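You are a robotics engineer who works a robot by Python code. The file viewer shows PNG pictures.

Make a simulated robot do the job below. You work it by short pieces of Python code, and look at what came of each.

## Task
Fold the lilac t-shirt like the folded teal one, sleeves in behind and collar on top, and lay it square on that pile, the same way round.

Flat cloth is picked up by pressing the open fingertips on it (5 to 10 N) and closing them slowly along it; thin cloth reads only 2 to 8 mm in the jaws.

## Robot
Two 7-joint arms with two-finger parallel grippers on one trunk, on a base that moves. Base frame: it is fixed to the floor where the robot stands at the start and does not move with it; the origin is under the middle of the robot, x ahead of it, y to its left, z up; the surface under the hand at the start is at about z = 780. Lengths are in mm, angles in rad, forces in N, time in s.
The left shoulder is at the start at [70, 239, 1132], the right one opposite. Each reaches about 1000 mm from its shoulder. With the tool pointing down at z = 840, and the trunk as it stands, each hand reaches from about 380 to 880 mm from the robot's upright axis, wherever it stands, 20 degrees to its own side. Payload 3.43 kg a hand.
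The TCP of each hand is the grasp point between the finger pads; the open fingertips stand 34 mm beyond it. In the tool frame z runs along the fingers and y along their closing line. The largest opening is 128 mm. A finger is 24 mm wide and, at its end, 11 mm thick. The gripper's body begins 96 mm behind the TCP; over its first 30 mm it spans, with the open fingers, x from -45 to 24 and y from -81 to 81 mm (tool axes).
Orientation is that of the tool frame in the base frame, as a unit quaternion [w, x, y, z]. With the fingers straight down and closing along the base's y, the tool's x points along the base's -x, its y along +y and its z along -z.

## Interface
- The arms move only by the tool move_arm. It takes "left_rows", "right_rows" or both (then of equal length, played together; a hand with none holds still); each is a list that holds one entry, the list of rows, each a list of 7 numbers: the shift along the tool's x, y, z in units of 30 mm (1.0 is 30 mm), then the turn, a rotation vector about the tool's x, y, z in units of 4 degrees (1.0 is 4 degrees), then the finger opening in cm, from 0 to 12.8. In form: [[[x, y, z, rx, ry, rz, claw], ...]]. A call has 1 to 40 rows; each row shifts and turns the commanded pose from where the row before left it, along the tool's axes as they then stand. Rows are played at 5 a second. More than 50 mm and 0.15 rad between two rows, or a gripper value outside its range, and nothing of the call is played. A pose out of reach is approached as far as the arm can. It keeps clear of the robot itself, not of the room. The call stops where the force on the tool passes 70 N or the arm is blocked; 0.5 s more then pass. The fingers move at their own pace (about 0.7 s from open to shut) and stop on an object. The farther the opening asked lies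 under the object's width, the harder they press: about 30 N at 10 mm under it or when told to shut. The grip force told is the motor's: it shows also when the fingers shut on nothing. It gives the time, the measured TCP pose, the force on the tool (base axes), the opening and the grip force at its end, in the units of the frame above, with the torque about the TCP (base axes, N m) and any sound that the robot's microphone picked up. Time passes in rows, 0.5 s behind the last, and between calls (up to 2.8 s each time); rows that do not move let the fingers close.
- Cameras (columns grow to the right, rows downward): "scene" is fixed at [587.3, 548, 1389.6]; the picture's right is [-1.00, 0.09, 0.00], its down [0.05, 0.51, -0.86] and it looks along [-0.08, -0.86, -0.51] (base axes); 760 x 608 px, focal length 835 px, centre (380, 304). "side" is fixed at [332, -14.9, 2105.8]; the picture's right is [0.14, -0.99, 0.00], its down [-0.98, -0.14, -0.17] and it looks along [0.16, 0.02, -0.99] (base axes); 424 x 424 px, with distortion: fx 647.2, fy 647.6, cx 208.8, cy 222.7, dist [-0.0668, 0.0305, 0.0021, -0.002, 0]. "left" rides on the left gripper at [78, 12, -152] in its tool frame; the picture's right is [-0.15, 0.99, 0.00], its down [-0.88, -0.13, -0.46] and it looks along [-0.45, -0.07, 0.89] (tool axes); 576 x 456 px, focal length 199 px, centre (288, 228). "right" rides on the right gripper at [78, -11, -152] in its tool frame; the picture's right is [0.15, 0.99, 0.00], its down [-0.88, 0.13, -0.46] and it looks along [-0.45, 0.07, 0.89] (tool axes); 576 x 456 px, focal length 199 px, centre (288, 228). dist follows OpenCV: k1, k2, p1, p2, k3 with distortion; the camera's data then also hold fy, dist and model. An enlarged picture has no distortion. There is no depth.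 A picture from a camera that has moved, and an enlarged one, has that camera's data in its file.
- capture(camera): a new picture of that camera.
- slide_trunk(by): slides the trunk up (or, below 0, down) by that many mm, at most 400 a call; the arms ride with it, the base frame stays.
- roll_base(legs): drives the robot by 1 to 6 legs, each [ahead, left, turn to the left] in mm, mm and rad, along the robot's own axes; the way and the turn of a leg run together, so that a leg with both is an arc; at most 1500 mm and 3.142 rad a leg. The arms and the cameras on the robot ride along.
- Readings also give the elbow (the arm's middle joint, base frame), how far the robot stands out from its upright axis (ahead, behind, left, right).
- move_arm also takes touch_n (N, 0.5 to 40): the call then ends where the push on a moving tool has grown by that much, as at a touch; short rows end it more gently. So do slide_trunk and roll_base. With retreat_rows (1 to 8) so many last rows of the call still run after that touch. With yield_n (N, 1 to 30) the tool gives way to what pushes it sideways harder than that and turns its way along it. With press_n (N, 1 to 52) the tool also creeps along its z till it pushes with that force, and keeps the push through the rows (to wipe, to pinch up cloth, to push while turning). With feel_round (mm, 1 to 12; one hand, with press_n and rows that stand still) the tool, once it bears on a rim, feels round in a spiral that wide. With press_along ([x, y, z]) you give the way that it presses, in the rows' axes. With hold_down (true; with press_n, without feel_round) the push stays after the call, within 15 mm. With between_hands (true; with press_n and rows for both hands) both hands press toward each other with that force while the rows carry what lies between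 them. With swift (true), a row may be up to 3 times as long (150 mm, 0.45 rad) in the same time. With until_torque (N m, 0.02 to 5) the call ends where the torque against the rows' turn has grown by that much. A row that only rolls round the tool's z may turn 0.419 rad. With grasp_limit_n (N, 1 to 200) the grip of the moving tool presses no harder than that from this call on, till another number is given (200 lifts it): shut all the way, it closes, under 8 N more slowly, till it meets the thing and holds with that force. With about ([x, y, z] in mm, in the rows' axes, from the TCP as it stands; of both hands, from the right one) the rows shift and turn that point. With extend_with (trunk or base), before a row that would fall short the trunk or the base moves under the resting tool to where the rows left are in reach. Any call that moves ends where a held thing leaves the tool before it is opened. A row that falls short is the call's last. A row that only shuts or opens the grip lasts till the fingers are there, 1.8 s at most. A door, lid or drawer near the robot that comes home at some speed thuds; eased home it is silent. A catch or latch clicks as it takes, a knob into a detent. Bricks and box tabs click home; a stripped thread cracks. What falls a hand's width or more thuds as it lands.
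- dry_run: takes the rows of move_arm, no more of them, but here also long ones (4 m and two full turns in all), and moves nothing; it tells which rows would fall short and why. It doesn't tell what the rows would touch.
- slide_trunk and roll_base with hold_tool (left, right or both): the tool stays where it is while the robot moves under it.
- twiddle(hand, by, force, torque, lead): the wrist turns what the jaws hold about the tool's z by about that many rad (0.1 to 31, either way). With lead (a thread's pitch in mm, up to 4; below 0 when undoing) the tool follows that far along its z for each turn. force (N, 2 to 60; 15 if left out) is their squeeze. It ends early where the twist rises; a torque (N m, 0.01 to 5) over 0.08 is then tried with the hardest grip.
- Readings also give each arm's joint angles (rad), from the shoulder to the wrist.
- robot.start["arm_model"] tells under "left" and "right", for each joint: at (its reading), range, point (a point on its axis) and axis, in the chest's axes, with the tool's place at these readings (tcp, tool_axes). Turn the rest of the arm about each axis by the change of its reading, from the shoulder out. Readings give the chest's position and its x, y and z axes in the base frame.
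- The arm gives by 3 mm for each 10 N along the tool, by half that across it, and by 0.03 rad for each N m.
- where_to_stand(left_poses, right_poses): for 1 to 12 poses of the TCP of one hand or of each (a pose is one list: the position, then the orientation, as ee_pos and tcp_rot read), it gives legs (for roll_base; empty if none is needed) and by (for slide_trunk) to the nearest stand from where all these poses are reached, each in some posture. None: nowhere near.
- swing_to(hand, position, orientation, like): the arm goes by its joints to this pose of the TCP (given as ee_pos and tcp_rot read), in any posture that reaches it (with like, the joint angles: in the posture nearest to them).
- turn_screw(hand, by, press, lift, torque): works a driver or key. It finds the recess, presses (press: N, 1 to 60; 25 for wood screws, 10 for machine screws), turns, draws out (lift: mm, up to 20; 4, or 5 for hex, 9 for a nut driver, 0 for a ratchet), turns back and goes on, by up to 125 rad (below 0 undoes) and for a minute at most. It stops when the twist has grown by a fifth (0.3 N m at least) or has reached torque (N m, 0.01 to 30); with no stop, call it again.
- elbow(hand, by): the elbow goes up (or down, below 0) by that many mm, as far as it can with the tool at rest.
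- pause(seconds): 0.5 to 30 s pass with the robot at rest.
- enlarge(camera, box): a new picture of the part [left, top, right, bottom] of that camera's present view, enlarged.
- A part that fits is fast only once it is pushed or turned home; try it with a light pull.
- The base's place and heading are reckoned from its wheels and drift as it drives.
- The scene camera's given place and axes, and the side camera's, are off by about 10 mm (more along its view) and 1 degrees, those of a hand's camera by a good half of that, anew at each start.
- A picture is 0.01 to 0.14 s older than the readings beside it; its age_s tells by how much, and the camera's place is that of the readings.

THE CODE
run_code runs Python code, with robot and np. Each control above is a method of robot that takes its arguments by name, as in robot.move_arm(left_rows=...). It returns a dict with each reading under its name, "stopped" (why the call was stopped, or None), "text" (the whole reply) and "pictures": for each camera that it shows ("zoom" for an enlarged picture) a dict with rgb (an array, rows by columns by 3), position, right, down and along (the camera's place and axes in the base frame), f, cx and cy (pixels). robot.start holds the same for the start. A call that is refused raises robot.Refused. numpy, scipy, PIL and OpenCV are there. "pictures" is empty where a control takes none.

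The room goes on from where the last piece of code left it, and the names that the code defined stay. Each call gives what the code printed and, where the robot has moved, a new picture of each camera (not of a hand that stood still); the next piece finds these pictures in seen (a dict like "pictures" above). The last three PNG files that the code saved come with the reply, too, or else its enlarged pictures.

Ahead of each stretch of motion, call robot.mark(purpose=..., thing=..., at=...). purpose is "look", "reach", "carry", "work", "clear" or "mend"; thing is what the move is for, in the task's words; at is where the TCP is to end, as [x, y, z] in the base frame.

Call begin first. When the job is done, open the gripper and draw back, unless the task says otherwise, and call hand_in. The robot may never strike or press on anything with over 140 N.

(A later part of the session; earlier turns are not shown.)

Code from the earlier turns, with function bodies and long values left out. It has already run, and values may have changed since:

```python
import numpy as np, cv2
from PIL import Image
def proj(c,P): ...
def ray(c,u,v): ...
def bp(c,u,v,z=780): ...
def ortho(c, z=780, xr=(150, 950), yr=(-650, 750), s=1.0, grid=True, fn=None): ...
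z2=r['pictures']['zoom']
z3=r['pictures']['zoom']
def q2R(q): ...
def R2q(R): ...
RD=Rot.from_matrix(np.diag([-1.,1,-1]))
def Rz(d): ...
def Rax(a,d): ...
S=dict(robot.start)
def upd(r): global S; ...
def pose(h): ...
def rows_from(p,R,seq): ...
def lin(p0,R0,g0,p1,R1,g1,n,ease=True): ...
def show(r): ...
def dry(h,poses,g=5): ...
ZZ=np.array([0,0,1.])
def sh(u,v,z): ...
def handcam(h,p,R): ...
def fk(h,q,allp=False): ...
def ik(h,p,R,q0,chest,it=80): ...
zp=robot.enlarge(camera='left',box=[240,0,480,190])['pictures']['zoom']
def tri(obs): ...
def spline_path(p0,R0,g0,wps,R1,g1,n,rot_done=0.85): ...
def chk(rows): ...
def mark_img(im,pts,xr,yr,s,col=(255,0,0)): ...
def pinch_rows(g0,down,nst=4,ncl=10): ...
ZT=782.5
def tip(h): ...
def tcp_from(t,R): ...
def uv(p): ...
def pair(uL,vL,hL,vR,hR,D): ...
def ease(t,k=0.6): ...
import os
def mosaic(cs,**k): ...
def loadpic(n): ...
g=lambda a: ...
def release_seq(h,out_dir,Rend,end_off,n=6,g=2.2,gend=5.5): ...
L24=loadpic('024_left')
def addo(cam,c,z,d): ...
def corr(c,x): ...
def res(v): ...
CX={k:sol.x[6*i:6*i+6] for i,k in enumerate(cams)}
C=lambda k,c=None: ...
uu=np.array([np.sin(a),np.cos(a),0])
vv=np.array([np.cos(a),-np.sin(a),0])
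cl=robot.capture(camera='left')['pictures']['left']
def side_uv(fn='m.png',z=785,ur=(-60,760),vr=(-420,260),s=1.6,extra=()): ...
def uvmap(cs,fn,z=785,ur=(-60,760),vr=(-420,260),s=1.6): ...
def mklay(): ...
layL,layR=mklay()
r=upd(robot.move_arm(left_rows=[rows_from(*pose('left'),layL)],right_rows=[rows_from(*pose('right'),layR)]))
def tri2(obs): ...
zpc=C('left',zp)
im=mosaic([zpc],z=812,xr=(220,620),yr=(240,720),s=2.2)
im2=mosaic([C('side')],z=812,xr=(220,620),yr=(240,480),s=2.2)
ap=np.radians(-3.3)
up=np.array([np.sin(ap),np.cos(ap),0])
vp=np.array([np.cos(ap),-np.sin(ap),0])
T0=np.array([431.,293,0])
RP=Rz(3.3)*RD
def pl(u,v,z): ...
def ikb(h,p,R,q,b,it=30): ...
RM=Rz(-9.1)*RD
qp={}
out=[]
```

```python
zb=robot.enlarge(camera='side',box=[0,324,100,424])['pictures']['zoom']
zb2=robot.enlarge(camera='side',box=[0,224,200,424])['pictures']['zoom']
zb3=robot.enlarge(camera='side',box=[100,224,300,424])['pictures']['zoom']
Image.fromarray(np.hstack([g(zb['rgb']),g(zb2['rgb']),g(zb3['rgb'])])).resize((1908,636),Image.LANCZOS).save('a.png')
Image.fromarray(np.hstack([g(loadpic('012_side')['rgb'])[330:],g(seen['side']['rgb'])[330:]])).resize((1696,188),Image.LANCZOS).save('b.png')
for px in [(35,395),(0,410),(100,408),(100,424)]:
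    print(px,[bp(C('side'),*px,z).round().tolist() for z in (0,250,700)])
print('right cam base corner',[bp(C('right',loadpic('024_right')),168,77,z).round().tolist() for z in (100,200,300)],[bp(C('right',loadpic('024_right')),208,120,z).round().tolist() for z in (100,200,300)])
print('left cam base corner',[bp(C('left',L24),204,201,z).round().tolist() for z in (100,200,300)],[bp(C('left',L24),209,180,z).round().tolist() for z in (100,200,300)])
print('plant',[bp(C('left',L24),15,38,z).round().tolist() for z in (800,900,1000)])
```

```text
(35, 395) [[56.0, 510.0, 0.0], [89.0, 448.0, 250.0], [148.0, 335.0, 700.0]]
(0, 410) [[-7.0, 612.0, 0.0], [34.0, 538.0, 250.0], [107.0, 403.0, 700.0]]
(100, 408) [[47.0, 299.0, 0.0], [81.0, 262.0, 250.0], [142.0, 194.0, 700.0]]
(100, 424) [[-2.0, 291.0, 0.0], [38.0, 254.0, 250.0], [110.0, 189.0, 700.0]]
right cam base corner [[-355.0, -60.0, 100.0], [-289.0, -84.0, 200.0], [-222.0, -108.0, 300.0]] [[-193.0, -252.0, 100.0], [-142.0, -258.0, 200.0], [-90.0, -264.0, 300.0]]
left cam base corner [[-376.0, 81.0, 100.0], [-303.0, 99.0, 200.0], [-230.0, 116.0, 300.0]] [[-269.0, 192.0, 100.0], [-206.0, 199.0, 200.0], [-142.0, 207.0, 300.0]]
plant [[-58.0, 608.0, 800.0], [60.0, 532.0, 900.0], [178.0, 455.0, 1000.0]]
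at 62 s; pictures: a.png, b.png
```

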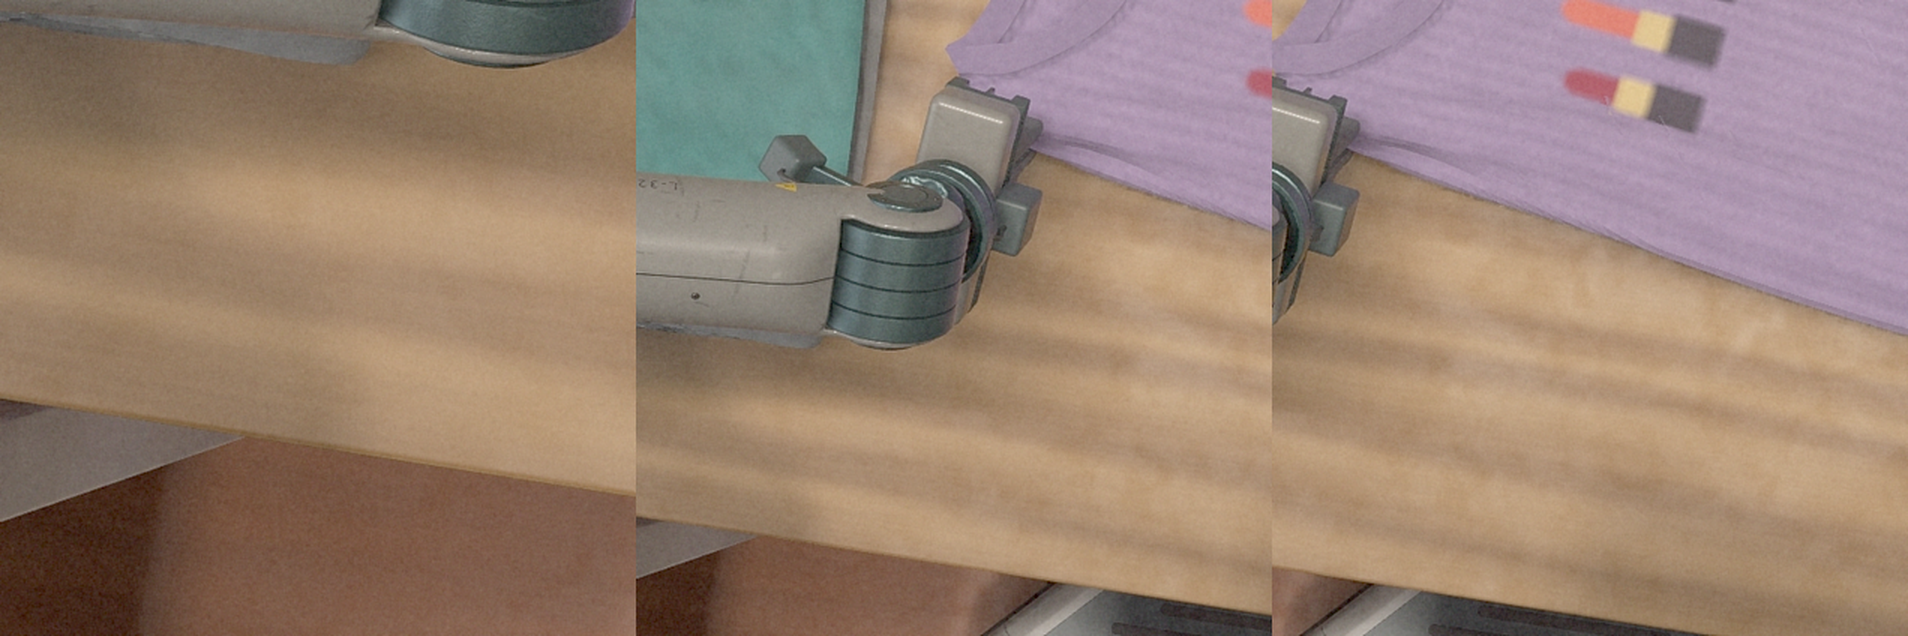

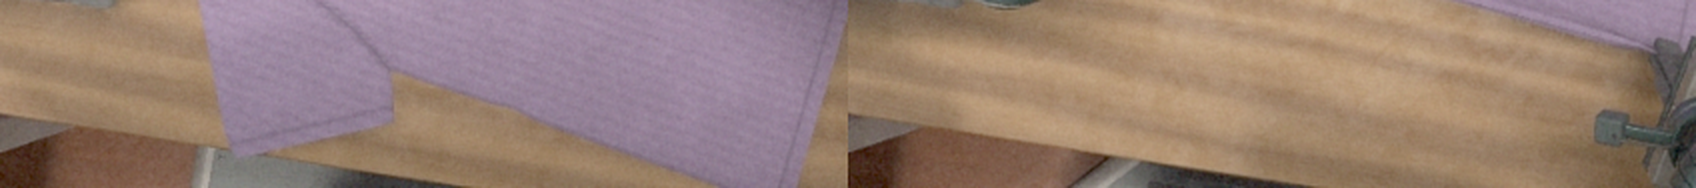

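```python
out=[]
for bx,by in ((-40,75),(-10,60),(-70,90),(0,50)):
  for hd in (32,37,42):
    for ch in (1300,1380):
      ms=[];es=[];qs=[]
      for h,v in (('left',-103.5),('right',103.5)):
        q=qp[h]
        for u,z,tl in ((385,1185,25),(200,1000,27),(20,825,28)):
            RR=Rax(vp,tl)*RP; q,e,m,el=ikb(h,tcp_from(pl(u,v,z),RR),RR,q,(bx,by,hd,ch),25); ms.append(round(float(m),2)); es.append(e); qs.append((q.round(2).tolist(),el.round().tolist()))
      out.append((min(ms),round(max(es)),bx,by,hd,ch,ms,qs))
out=sorted(out,key=lambda o:(o[1]>2,-o[0]))
for o in out[:10]: print(o[:7], round(np.hypot(o[2]-115,o[3]-405)))
for x in out[0][7]: print(x)
```

```text
(0.28, 0, 0, 50, 42, 1380, [0.35, 0.35, 0.28, 0.38, 0.5, 0.41]) 373
(0.27, 0, -40, 75, 37, 1380, [0.34, 0.36, 0.27, 0.3, 0.57, 0.4]) 365
(0.26, 0, -10, 60, 37, 1380, [0.34, 0.35, 0.32, 0.26, 0.54, 0.4]) 367
(0.26, 0, 0, 50, 42, 1300, [0.31, 0.36, 0.26, 0.36, 0.56, 0.39]) 373
(0.25, 0, -40, 75, 37, 1300, [0.3, 0.37, 0.25, 0.26, 0.62, 0.42]) 365
(0.25, 0, -10, 60, 42, 1380, [0.35, 0.35, 0.25, 0.41, 0.51, 0.41]) 367
(0.23, 0, -10, 60, 42, 1300, [0.31, 0.37, 0.23, 0.39, 0.57, 0.4]) 367
(0.22, 0, -10, 60, 37, 1300, [0.29, 0.36, 0.3, 0.22, 0.6, 0.4]) 367
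(0.22, 0, 0, 50, 37, 1380, [0.34, 0.35, 0.34, 0.22, 0.54, 0.4]) 373
(0.21, 0, -70, 90, 37, 1380, [0.35, 0.37, 0.21, 0.34, 0.59, 0.42]) 365
([1.84, 0.63, -1.82, 1.87, 1.38, -1.65, 0.54], [-0.0, 680.0, 1472.0])
([1.54, 0.28, -1.96, 2.03, 1.17, -1.66, 1.14], [140.0, 623.0, 1359.0])
([1.16, -0.12, -2.1, 1.72, 0.97, -1.68, 1.38], [226.0, 471.0, 1200.0])
([1.73, -0.02, -1.78, 0.87, -1.29, 1.07, -1.6], [497.0, 232.0, 1442.0])
([1.63, 0.41, -2.06, 1.63, -1.76, 0.66, -1.12], [606.0, 84.0, 1392.0])
([1.32, 0.71, -2.16, 1.79, -2.39, 0.49, -0.86], [626.0, -52.0, 1281.0])
at 62 s; pictures: none, as the robot has not moved
```

```python
UM=330; tL=sh(UM,-132,845); tR=sh(UM,87,845)
def rel_and_go(h,out_dir,tgt,Rend,gend,n=15,lift=65):
    p,R=pose(h); zt=R.apply([0,0,-1.]); g_=2.2
    seq=[(p+ZZ*1.5,R,1.3),(p+ZZ*3,R,g_),(p+ZZ*4+zt*1,R,g_),(p+ZZ*5+zt*12+out_dir*3,R,g_),(p+ZZ*7+zt*32+out_dir*5,R,g_)]
    p1=seq[-1][0]; mid=(p1+tgt)/2; mid[2]=tgt[2]+lift
    w1=p1*0.88+tgt*0.12; w1[2]=p1[2]+32; w2=p1*0.1+tgt*0.9; w2[2]=tgt[2]+30
    return seq+spline_path(p1,R,g_,[w1,mid,w2,tgt],Rend,gend,n,0.9)
sl_=rel_and_go('left',-vv,tL,RM,6.2); sr_=rel_and_go('right',-vv,tR,RM,6.2)
rl=rows_from(*pose('left'),sl_); rr=rows_from(*pose('right'),sr_); print(chk(rl),chk(rr))
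txt=robot.dry_run(left_rows=[rl],right_rows=[rr])['text']; print(txt)
if 'every row is in reach' in txt:
    robot.mark(purpose='reach',thing='lilac t-shirt, middle of the folded strip',at=tL.tolist())
    r=upd(robot.move_arm(left_rows=[rl],right_rows=[rr])); show(r); print(uv(tip('left')),uv(tip('right')))
    for k in ('side','left','right','scene'): seen[k]=robot.capture(camera=k)['pictures'][k]
    _=side_uv(vr=(-260,220))
    a=uvmap([C('left')],None,z=786,ur=(150,520),vr=(-260,220)); b=uvmap([C('right')],None,z=786,ur=(150,520),vr=(-260,220))
    Image.fromarray(np.hstack([a,b])).save('m2.png')
```

```text
(30.4, 0.119) (38.0, 0.119)
every row is in reach
stopped None
time 66.4
left_ee_pos [401.0, -111.8, 844.6]
left_force [0.1, -0.2, 0.4]
left_grip_width 60.1
left_grasp_force 0.1
left_joint angles [1.651, 0.03, -1.801, 1.672, 1.618, -1.33, 1.471]
left_elbow [381.0, 219.0, 1160.0]
right_ee_pos [618.4, -146.5, 843.4]
right_force [-0.6, -0.2, 0.2]
right_grip_width 61.1
right_grasp_force 0.1
right_joint angles [1.6, 0.367, -1.782, 1.199, -1.477, 1.398, -2.169]
right_elbow [363.0, -364.0, 1139.0]
robot x, y, heading [-118.0, -1.6, 0.003]
chest position [-112.4, -0.8, 1133.0]
(330.1, -133.2, 28.1) (330.2, 86.8, 26.9)
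at 66 s; pictures: scene, right, left, side, m.png, m2.png
```

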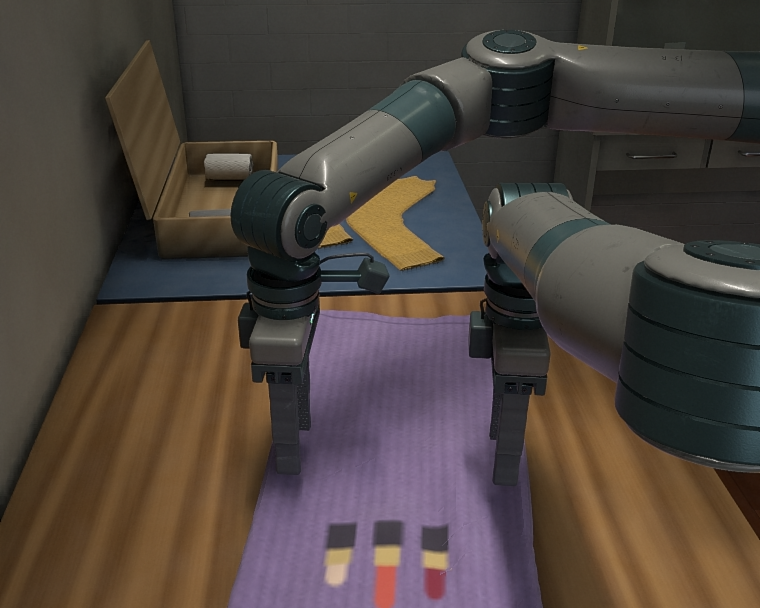

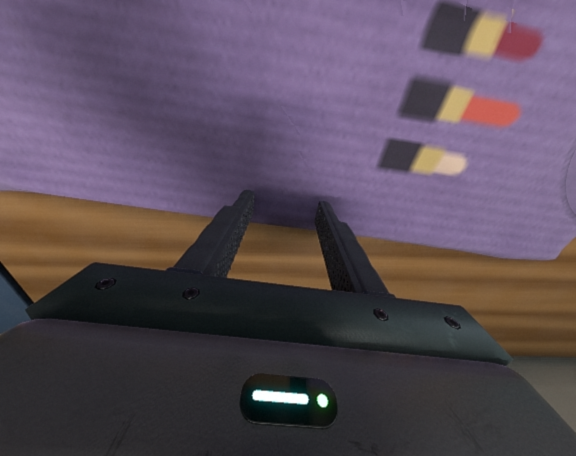

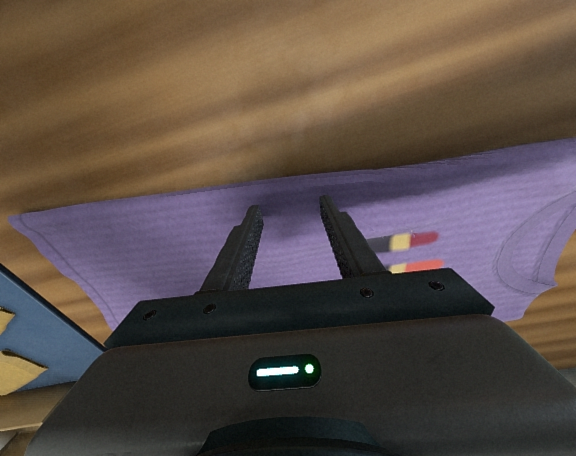

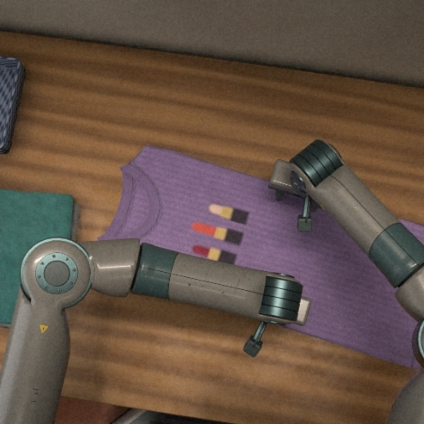

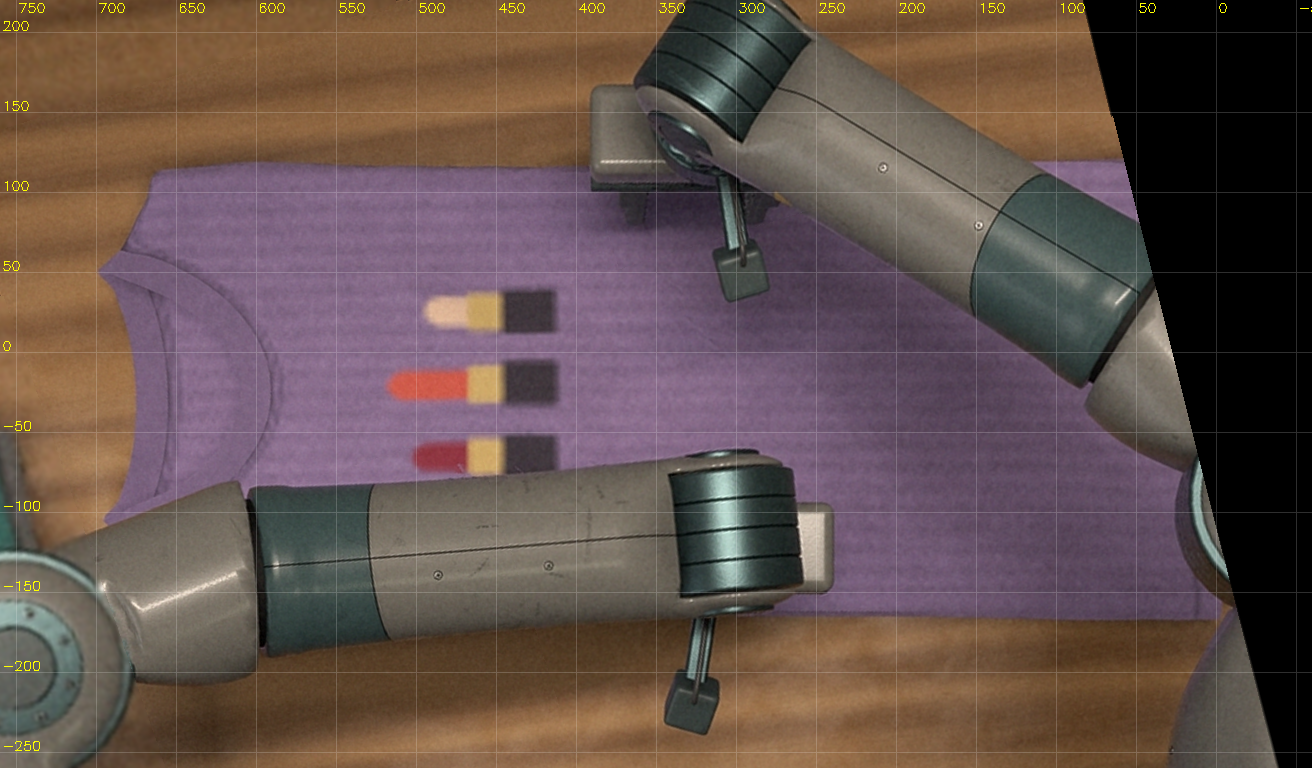

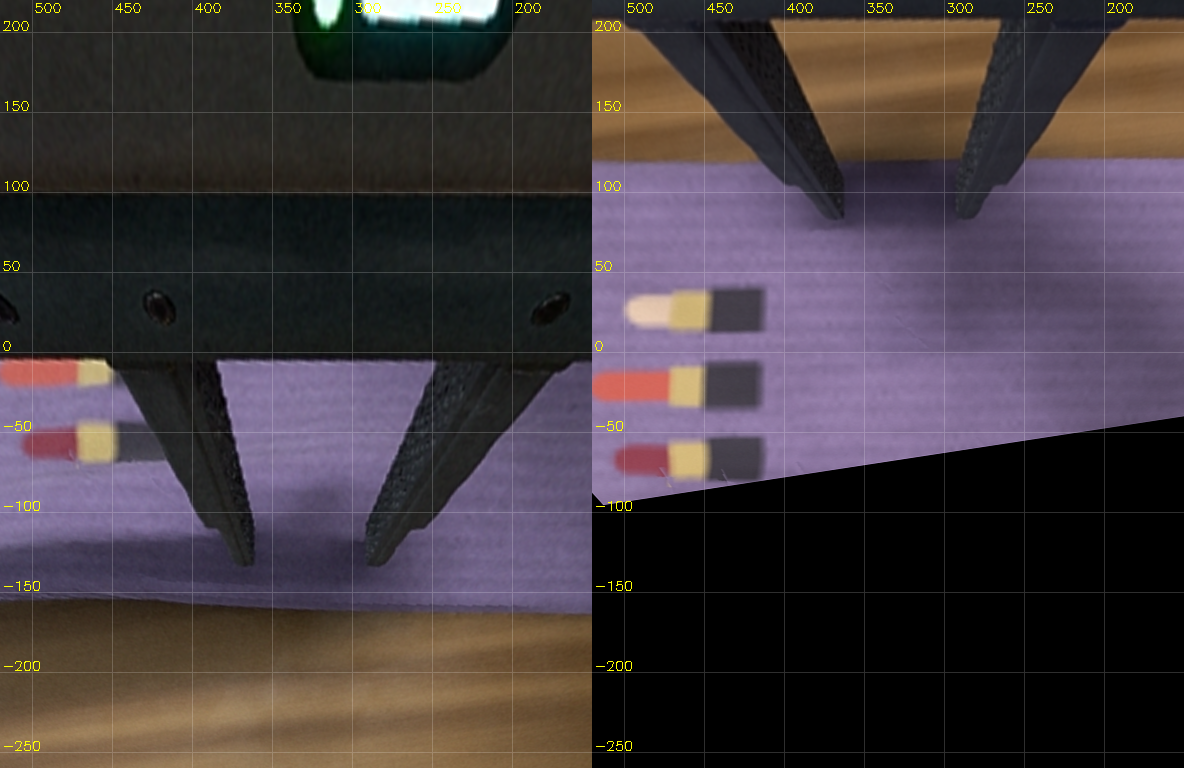

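```python
robot.mark(purpose='reach',thing='lilac t-shirt, pinch at the middle of both edges',at=sh(UM,-133,818).tolist())
pr=[[0,0,7/30,0,0,0,6.1]]*3+[[0,0,0,0,0,0,6.1]]*3+[[0,0,0,0,0,0,g_] for g_ in (5.5,4.9,4.3,3.7,3.1,2.5,1.9,1.3,0,0,0)]
r=upd(robot.move_arm(left_rows=[pr],right_rows=[pr],press_n=8)); show(r); print(uv(tip('left')),uv(tip('right')))
z=robot.enlarge(camera='left',box=[200,130,380,272]); z=robot.enlarge(camera='right',box=[200,130,380,272]); z=robot.enlarge(camera='scene',box=[230,330,580,608])
```

```text
stopped None
time 75.7
left_ee_pos [401.5, -112.1, 819.0]
left_force [1.2, 0.0, 7.5]
left_grip_width 8.4
left_grasp_force 10.4
left_joint angles [1.607, 0.024, -1.822, 1.66, 1.569, -1.312, 1.471]
left_elbow [382.0, 218.0, 1141.0]
right_ee_pos [618.2, -145.5, 818.4]
right_force [-0.5, 0.1, 8.0]
right_grip_width 7.4
right_grasp_force 27.5
right_joint angles [1.562, 0.363, -1.784, 1.183, -1.501, 1.365, -2.171]
right_elbow [363.0, -362.0, 1123.0]
robot x, y, heading [-118.0, -1.5, 0.003]
chest position [-113.8, -0.5, 1133.0]
(329.9, -132.4, 2.5) (331.3, 86.5, 1.9)
at 76 s; pictures: scene, right, left, side, 083_zoom.png, 084_zoom.png, 085_zoom.png
```

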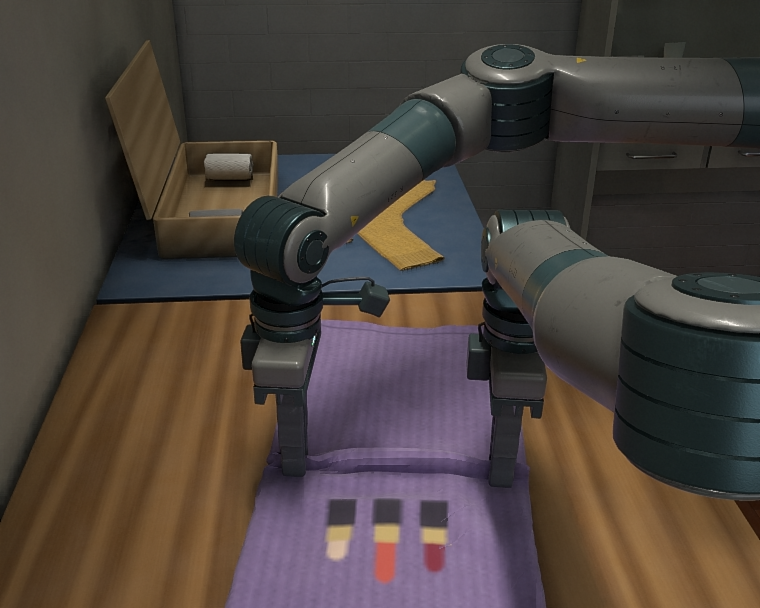

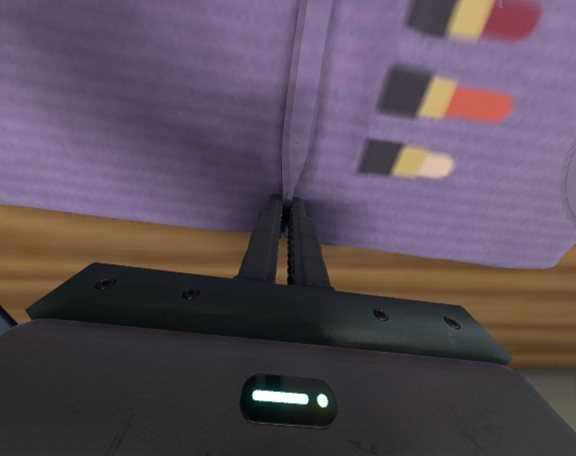

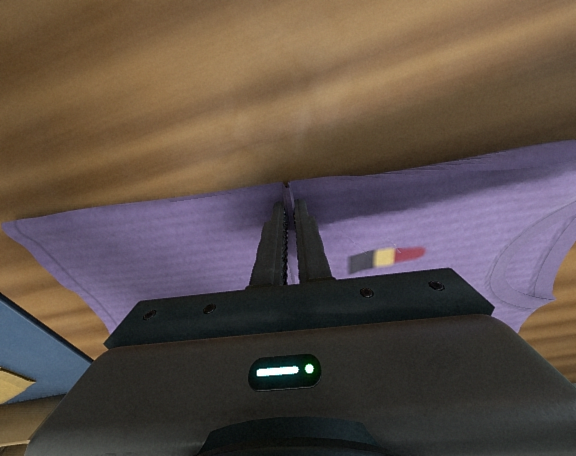

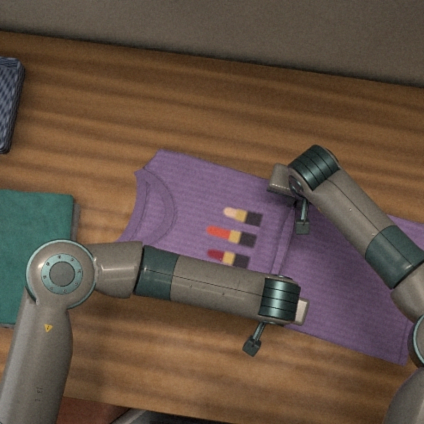

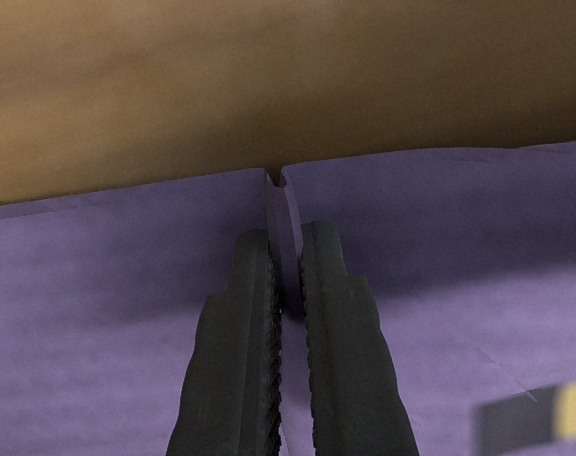

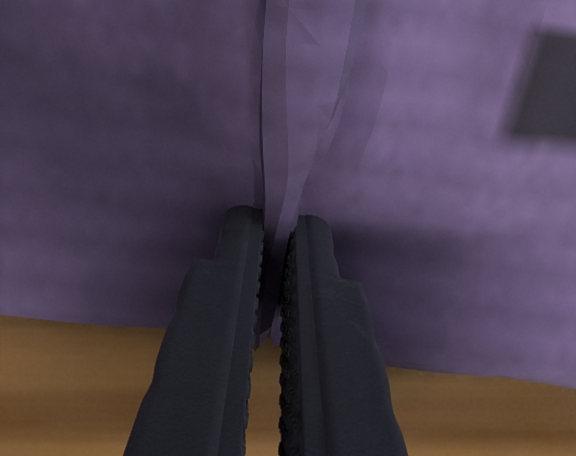

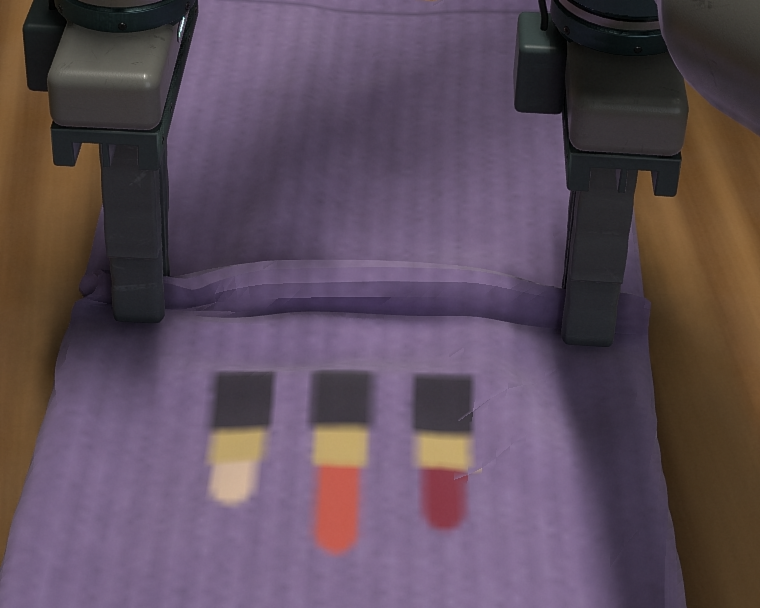

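```python
robot.mark(purpose='work',thing='lilac t-shirt, lift at the middle to fold it in half',at=[370,-112,1222])
r=upd(robot.slide_trunk(by=220)); print(r['stopped'],r['left_ee_pos'],r['right_ee_pos'],r['left_grip_width'],r['right_grip_width'],r['left_grasp_force'],r['right_grasp_force'])
if r['stopped'] is None:
    sq={}
    for h in ('left','right'):
        p,R=pose(h); t=p+np.array([-30,0,0]); t[2]=1222
        sq[h]=rows_from(p,R,lin(p,R,0,t,R,0,12))
    r=upd(robot.move_arm(left_rows=[sq['left']],right_rows=[sq['right']])); show(r)
    z=robot.enlarge(camera='left',box=[150,80,430,302]); z=robot.enlarge(camera='right',box=[150,40,430,262])
```

```text
None [401.6, -112.3, 1034.6] [618.5, -146.7, 1034.1] 8.4 7.4 10.7 26.8
stopped None
time 82.4
left_ee_pos [372.1, -112.7, 1222.9]
left_force [0.0, -0.7, -0.9]
left_grip_width 8.4
left_grasp_force 10.9
left_joint angles [1.854, 0.051, -1.597, 1.73, 1.836, -1.511, 1.508]
left_elbow [365.0, 228.0, 1471.0]
right_ee_pos [588.3, -145.8, 1222.5]
right_force [-1.1, 0.6, -0.7]
right_grip_width 7.4
right_grasp_force 26.3
right_joint angles [1.808, 0.422, -1.686, 1.325, -1.363, 1.606, -2.091]
right_elbow [345.0, -386.0, 1443.0]
robot x, y, heading [-118.0, -1.5, 0.003]
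chest position [-111.2, -1.1, 1351.7]
at 83 s; pictures: scene, right, left, side, 089_zoom.png, 090_zoom.png
```

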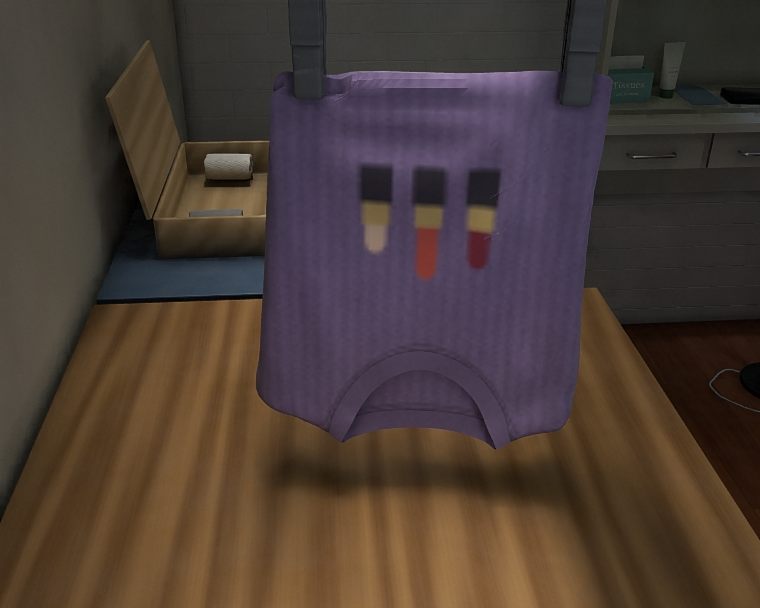

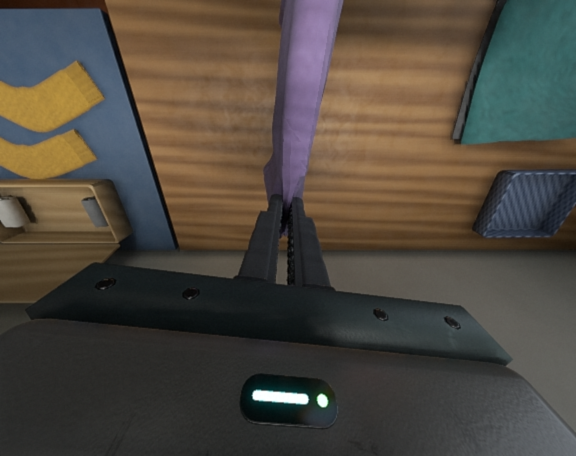

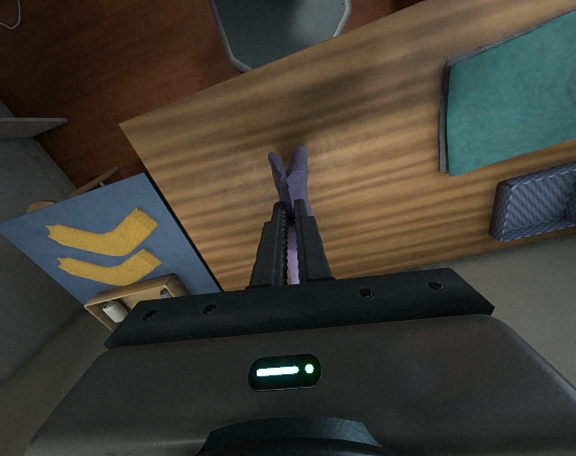

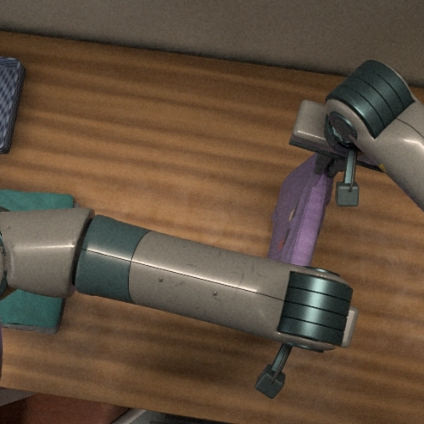

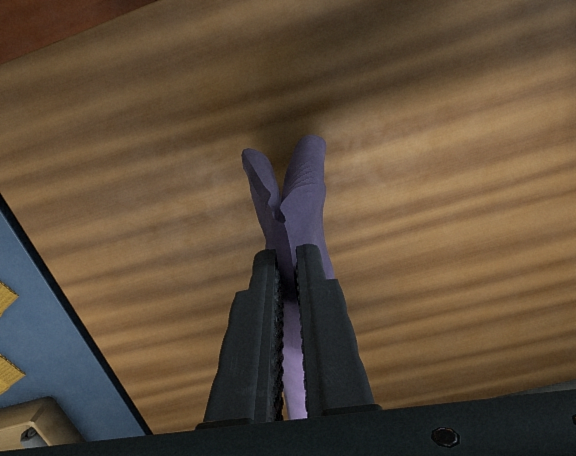

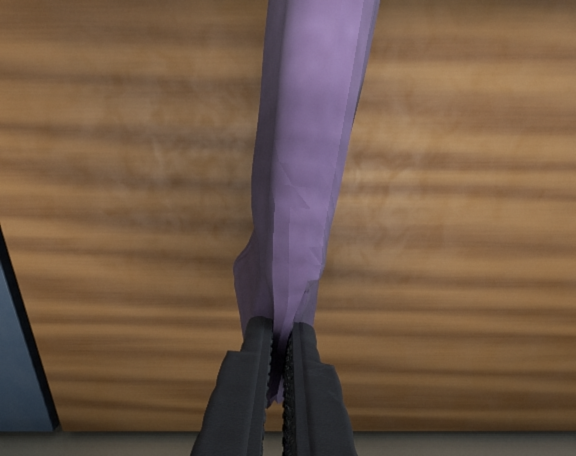

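```python
def on_plane(c,u,v,p0,n):
    d=ray(c,u,v); o=np.asarray(c['position']); return o+d*((p0-o)@n)/(d@n)
cs=C('scene'); p0=tip('left')+uu*12
pts=[on_plane(cs,u,v,p0,uu) for u,v in [(343,442),(496,449),(258,395),(570,428),(273,80),(611,78)]]
print([p.round().tolist() for p in pts], tip('left').round(), tip('right').round())
if min(p[2] for p in pts)>828:
    robot.mark(purpose='carry',thing='lilac t-shirt, to the pile',at=[440,280,1222])
    r=upd(robot.roll_base(legs=[[122,21,0.678]])); show(r)
```

```text
[[566.0, -132.0, 827.0], [410.0, -107.0, 828.0], [651.0, -145.0, 882.0], [340.0, -95.0, 860.0], [619.0, -140.0, 1202.0], [351.0, -97.0, 1211.0]] [ 372. -113. 1189.] [ 588. -146. 1188.]
at 83 s; pictures: none, as the robot has not moved
```

```python
robot.mark(purpose='carry',thing='lilac t-shirt, to the pile',at=[440,280,1222])
r=upd(robot.roll_base(legs=[[122,21,0.678]])); show(r); print(r['text'])
```

```text
stopped None
time 85.9
left_ee_pos [437.7, 282.5, 1222.5]
left_force [0.3, -0.3, -0.4]
left_grip_width 8.4
left_grasp_force 10.3
left_joint angles [1.854, 0.049, -1.597, 1.726, 1.838, -1.513, 1.504]
left_elbow [217.0, 541.0, 1471.0]
right_ee_pos [625.9, 393.6, 1221.8]
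right_force [-1.1, -0.3, -0.5]
right_grip_width 7.1
right_grasp_force 25.7
right_joint angles [1.806, 0.421, -1.686, 1.323, -1.361, 1.606, -2.096]
right_elbow [589.0, 53.0, 1443.0]
robot x, y, heading [-15.7, 57.8, 0.687]
chest position [-7.7, 63.5, 1351.7]
time: 85.9
left_ee_pos: [437.7, 282.5, 1222.5]
left_tcp_rot: [0.003, -0.257, 0.966, -0.001]
left_force: [0.3, -0.3, -0.4]
left_torque: [0.06, 0.02, -0.03]
left_grip_width: 8.4
left_grasp_force: 10.3
left_joint angles: [1.854, 0.049, -1.597, 1.726, 1.838, -1.513, 1.504]
left_elbow: [217.0, 541.0, 1471.0]
right_ee_pos: [625.9, 393.6, 1221.8]
right_tcp_rot: [-0.001, -0.262, 0.965, -0.001]
right_force: [-1.1, -0.3, -0.5]
right_torque: [0.05, -0.16, -0.07]
right_grip_width: 7.1
right_grasp_force: 25.7
right_joint angles: [1.806, 0.421, -1.686, 1.323, -1.361, 1.606, -2.096]
right_elbow: [589.0, 53.0, 1443.0]
trunk travel left (down, up): [-832.0, 108.0]
robot x, y, heading: [-15.7, 57.8, 0.687]
stands out: [760.0, 300.0, 310.0, 460.0]
chest position: [-7.7, 63.5, 1351.7]
chest axes: [[0.7759, 0.6308, -0.0054], [-0.6308, 0.7759, 0.0005], [0.0045, 0.003, 1.0]]
at 86 s; pictures: scene, right, left, side
```

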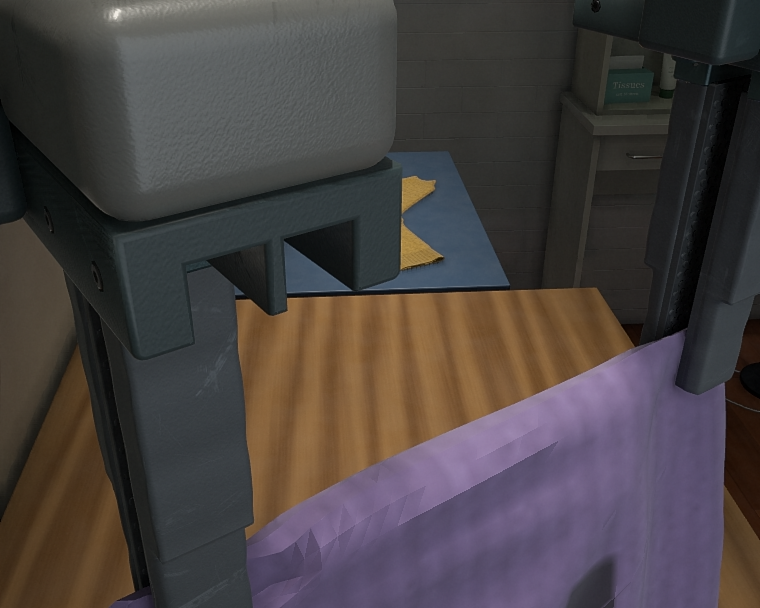

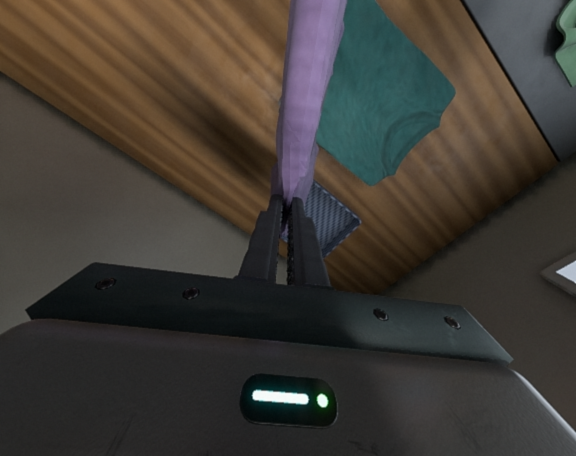

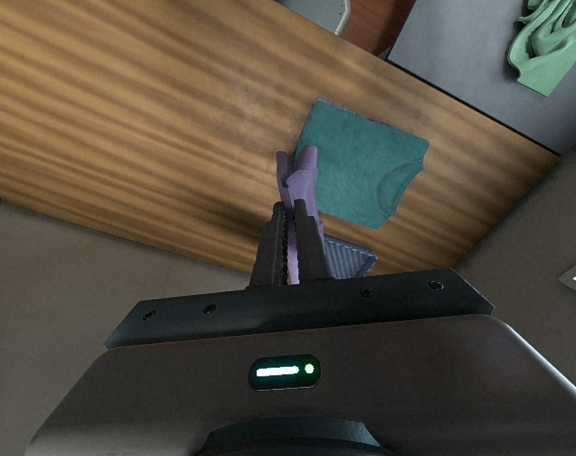

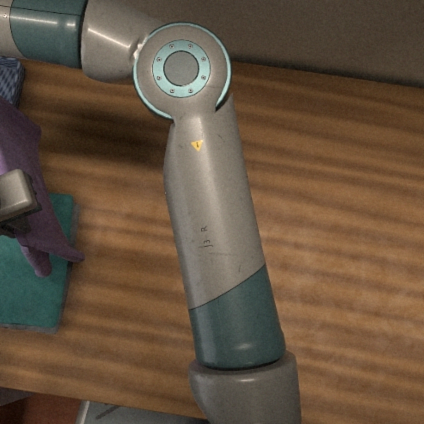

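```python
zl=robot.enlarge(camera='left',box=[260,80,460,238])['pictures']['zoom']; zr=robot.enlarge(camera='right',box=[270,0,510,190])['pictures']['zoom']
xr,yr=(220,620),(240,720)
ref=[(298,294),(566,306),(277,610),(550,630),(340,641),(482,651),(416,293)]
a=mark_img(mosaic([C('left',zl)],z=812,xr=xr,yr=yr,s=1.8),ref,xr,yr,1.8); b=mark_img(mosaic([C('right',zr)],z=812,xr=xr,yr=yr,s=1.8),ref,xr,yr,1.8)
Image.fromarray(np.hstack([a,b])).save('m.png')
```

```text
at 90 s; pictures: m.png
```

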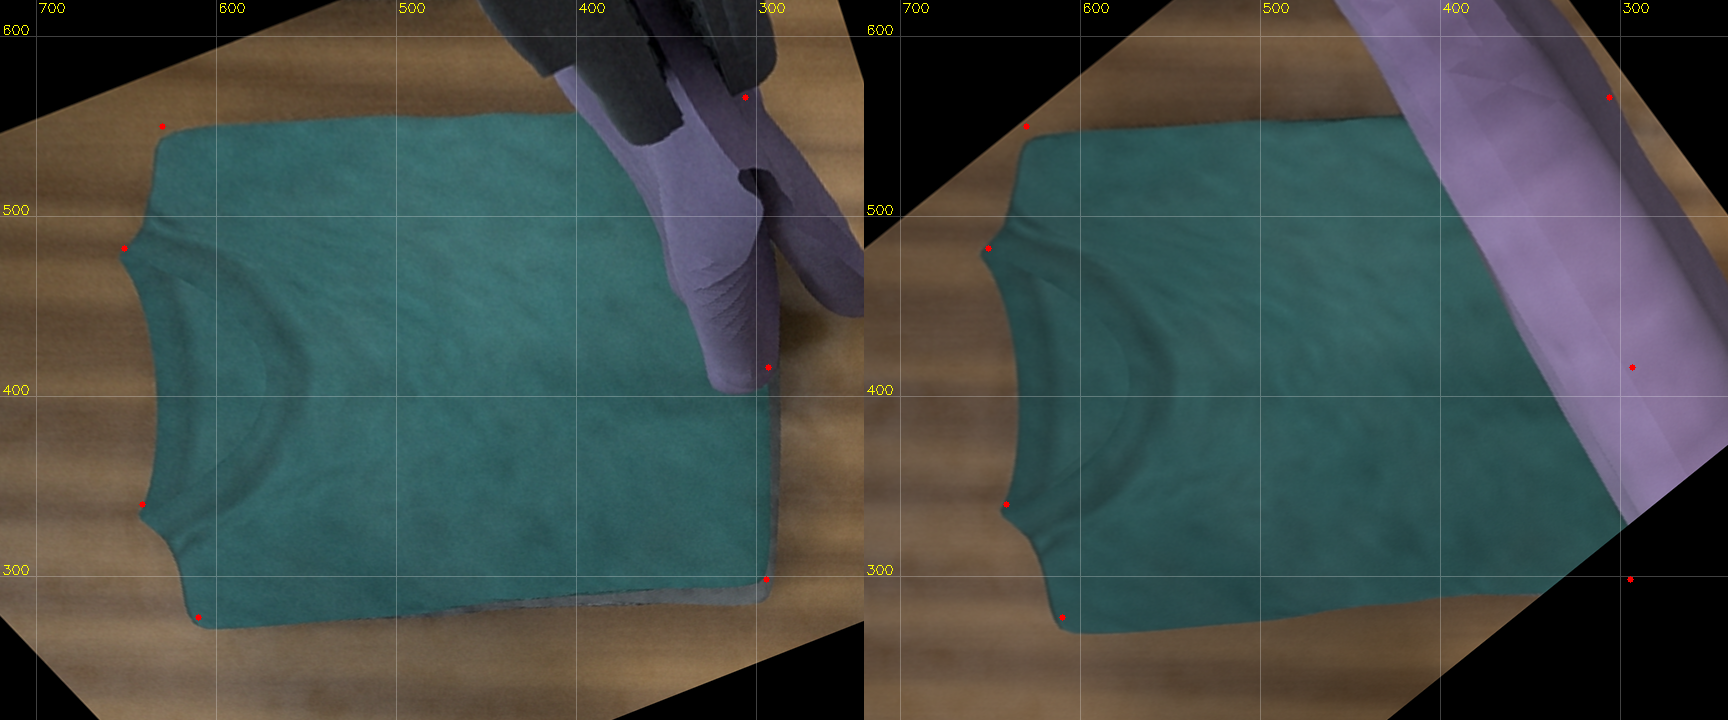

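```python
from scipy.interpolate import PchipInterpolator
ap=np.radians(-3.4); up=np.array([np.sin(ap),np.cos(ap),0]); vp=np.array([np.cos(ap),-np.sin(ap),0]); T0=np.array([428.,294,0])
tl_,tr_=tip('left'),tip('right'); DH=np.linalg.norm(tr_-tl_)+1; M0=(tl_+tr_)/2; yaw0=np.degrees(np.arctan2(*(tr_-tl_)[[1,0]])); print(DH,M0,yaw0)
def both(M,yaw,tilt):
    w=Rz(yaw).apply([1,0,0]); R=Rax(w,tilt)*Rz(yaw)*RD
    return (tcp_from(M-w*DH/2,R),R,0),(tcp_from(M+w*DH/2,R),R,0)
M1=pl(425,0,1175); car=[]; n=18
for i in range(1,n+1):
    t=ease(i/n,0.85); M=M0+(M1-M0)*t; tx=1-(1-t)**1.6; M[0]=M0[0]+(M1[0]-M0[0])*tx; M[2]=M0[2]+(M1[2]-M0[2])*t**4
    car.append(both(M,yaw0+(3.4-yaw0)*tx,45*t))
W=np.array([(425,1175),(412,1138),(386,1115),(350,1098),(200,972),(36,838)],float)
s_=np.r_[0,np.cumsum(np.linalg.norm(np.diff(W,axis=0),axis=1))]; f_=PchipInterpolator(s_/s_[-1],W)
lay=[]; n=32
for i in range(1,n+1):
    t=ease(i/n,0.55); u_,z_=f_(t); lay.append(both(pl(u_,0,z_),3.4,45-9*t))
def R2(seq): return rows_from(*pose('left'),[s[0] for s in seq]),rows_from(*pose('right'),[s[1] for s in seq])
rl,rr=R2(car+lay[1::2]); print(chk(R2(car)[0]),chk(R2(car)[1]))
print(robot.dry_run(left_rows=[rl],right_rows=[rr])['text'])
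b=(-10,62,39.2,1352)
for j,h in enumerate(('left','right')):
    q=S[h+'_joint angles']
    for k,s in enumerate(car+lay):
        q,e,m,el=ikb(h,s[j][0],s[j][1],q,b,12)
        if k in (8,17,25,35,49): print(h,s[j][0].round(),round(e),round(m,2),q.round(2),el.round())
```

```text
219.2856142195083 [ 531.88344919  338.00164141 1188.15040828] 30.57377118858842
(36.1, 0.078) (26.9, 0.078)
every row is in reach
left [ 341.  492. 1219.] 0 0.29 [ 1.94  0.36 -1.79  1.95  1.67 -1.71  1.06] [ 115.  629. 1495.]
left [ 295.  688. 1199.] 0 0.34 [ 2.01  0.56 -2.14  2.    1.21 -1.67  0.77] [  32.  670. 1500.]
left [ 298.  625. 1128.] 0 0.33 [ 1.89  0.45 -2.15  2.07  1.19 -1.68  0.98] [  84.  659. 1463.]
left [ 308.  470. 1002.] 0 0.33 [ 1.66  0.11 -2.18  2.05  1.21 -1.68  1.39] [ 209.  579. 1372.]
left [318. 303. 866.] 0 0.19 [ 1.3  -0.21 -2.21  1.76  1.14 -1.71  1.54] [ 269.  452. 1227.]
right [ 555.  539. 1219.] 0 0.69 [ 1.71  0.29 -1.59  1.26 -1.39  1.24 -1.7 ] [ 572.  113. 1412.]
right [ 514.  701. 1199.] 0 0.47 [ 1.58  0.06 -1.56  1.05 -1.6   0.8  -1.52] [ 523.  196. 1360.]
right [ 517.  638. 1128.] 0 0.62 [ 1.52  0.22 -1.64  1.3  -1.73  0.73 -1.36] [ 561.  142. 1332.]
right [ 527.  483. 1002.] 0 0.81 [ 1.38  0.53 -1.75  1.69 -2.04  0.65 -1.16] [ 605.   15. 1275.]
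right [537. 316. 866.] 0 0.57 [ 1.15  0.8  -1.84  1.82 -2.29  0.52 -1.16] [ 599. -115. 1216.]
at 90 s; pictures: scene, side
```

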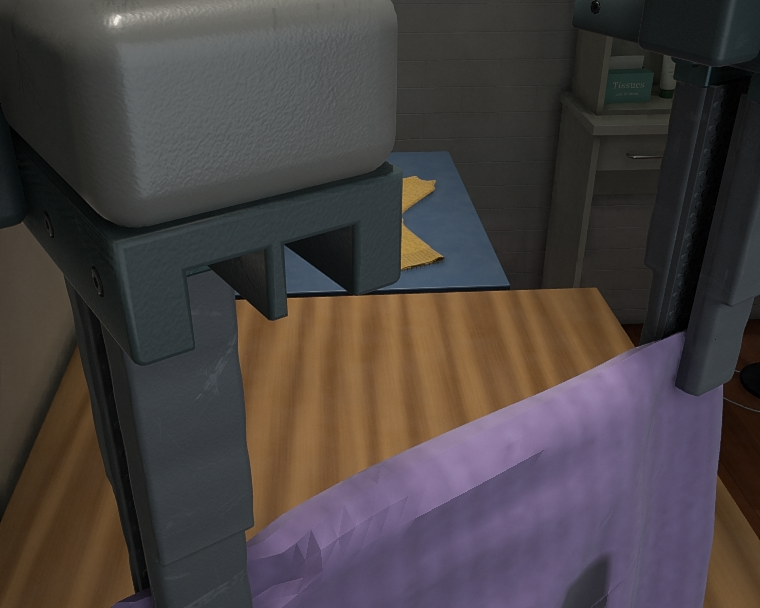

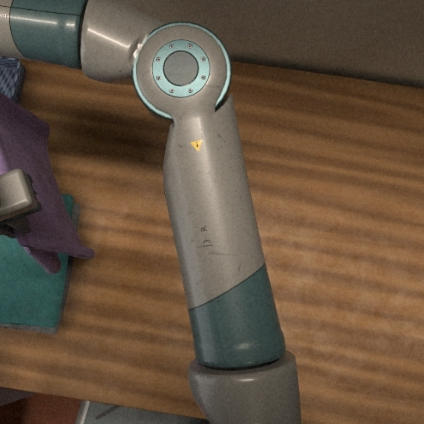

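```python
car=[]; n=19
for i in range(1,n+1):
    t=ease(i/n,0.85); M=M0+(M1-M0)*t; tx=1-(1-t)**2.2; M[0]=M0[0]+(M1[0]-M0[0])*tx; M[2]=M0[2]+(M1[2]-M0[2])*t**4
    car.append(both(M,yaw0+(3.4-yaw0)*tx,45*(1-(1-t)**2)))
lens=np.array([587.3,548,1389.6]); dmin=[]
for s in car+lay:
    p,R,_=s[1]; l=R.inv().apply(lens-p)
    dbox=np.linalg.norm(np.maximum(0,np.maximum(np.array([-45,-81,-160])-l,l-np.array([30,81,-96]))))
    dw=np.linalg.norm(l-[0,0,np.clip(l[2],-236,-150)])-55; dmin.append(round(min(dbox,dw)))
print(dmin)
rl,rr=R2(car); print(chk(rl),chk(rr))
a_,b_=R2(car+lay[1::2]); txt=robot.dry_run(left_rows=[a_],right_rows=[b_])['text']; print(txt)
if 'every row is in reach' in txt:
    robot.mark(purpose='carry',thing='lilac t-shirt, over the pile',at=car[-1][0][0].tolist())
    r=upd(robot.move_arm(left_rows=[rl],right_rows=[rr])); show(r)
```

```text
[72, 71, 70, 68, 63, 58, 50, 41, 32, 22, 15, 15, 27, 33, 27, 22, 18, 15, 14, 18, 22, 28, 35, 43, 53, 63, 74, 87, 101, 117, 131, 146, 163, 181, 199, 218, 236, 254, 273, 290, 308, 324, 340, 355, 370, 383, 395, 406, 416, 425, 432]
(34.1, 0.093) (26.0, 0.093)
every row is in reach
stopped None
time 94.7
left_ee_pos [293.2, 687.4, 1199.3]
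left_force [-0.6, -1.3, -2.5]
left_grip_width 8.1
left_grasp_force 9.4
left_joint angles [2.018, 0.571, -2.122, 2.023, 1.208, -1.689, 0.775]
left_elbow [27.0, 669.0, 1499.0]
right_ee_pos [512.4, 699.5, 1199.4]
right_force [2.4, 1.5, 0.9]
right_grip_width 6.8
right_grasp_force 25.4
right_joint angles [1.583, 0.072, -1.538, 1.075, -1.635, 0.822, -1.496]
right_elbow [524.0, 190.0, 1359.0]
robot x, y, heading [-15.6, 57.8, 0.687]
chest position [-9.2, 64.8, 1351.9]
at 95 s; pictures: scene, right, left, side
```

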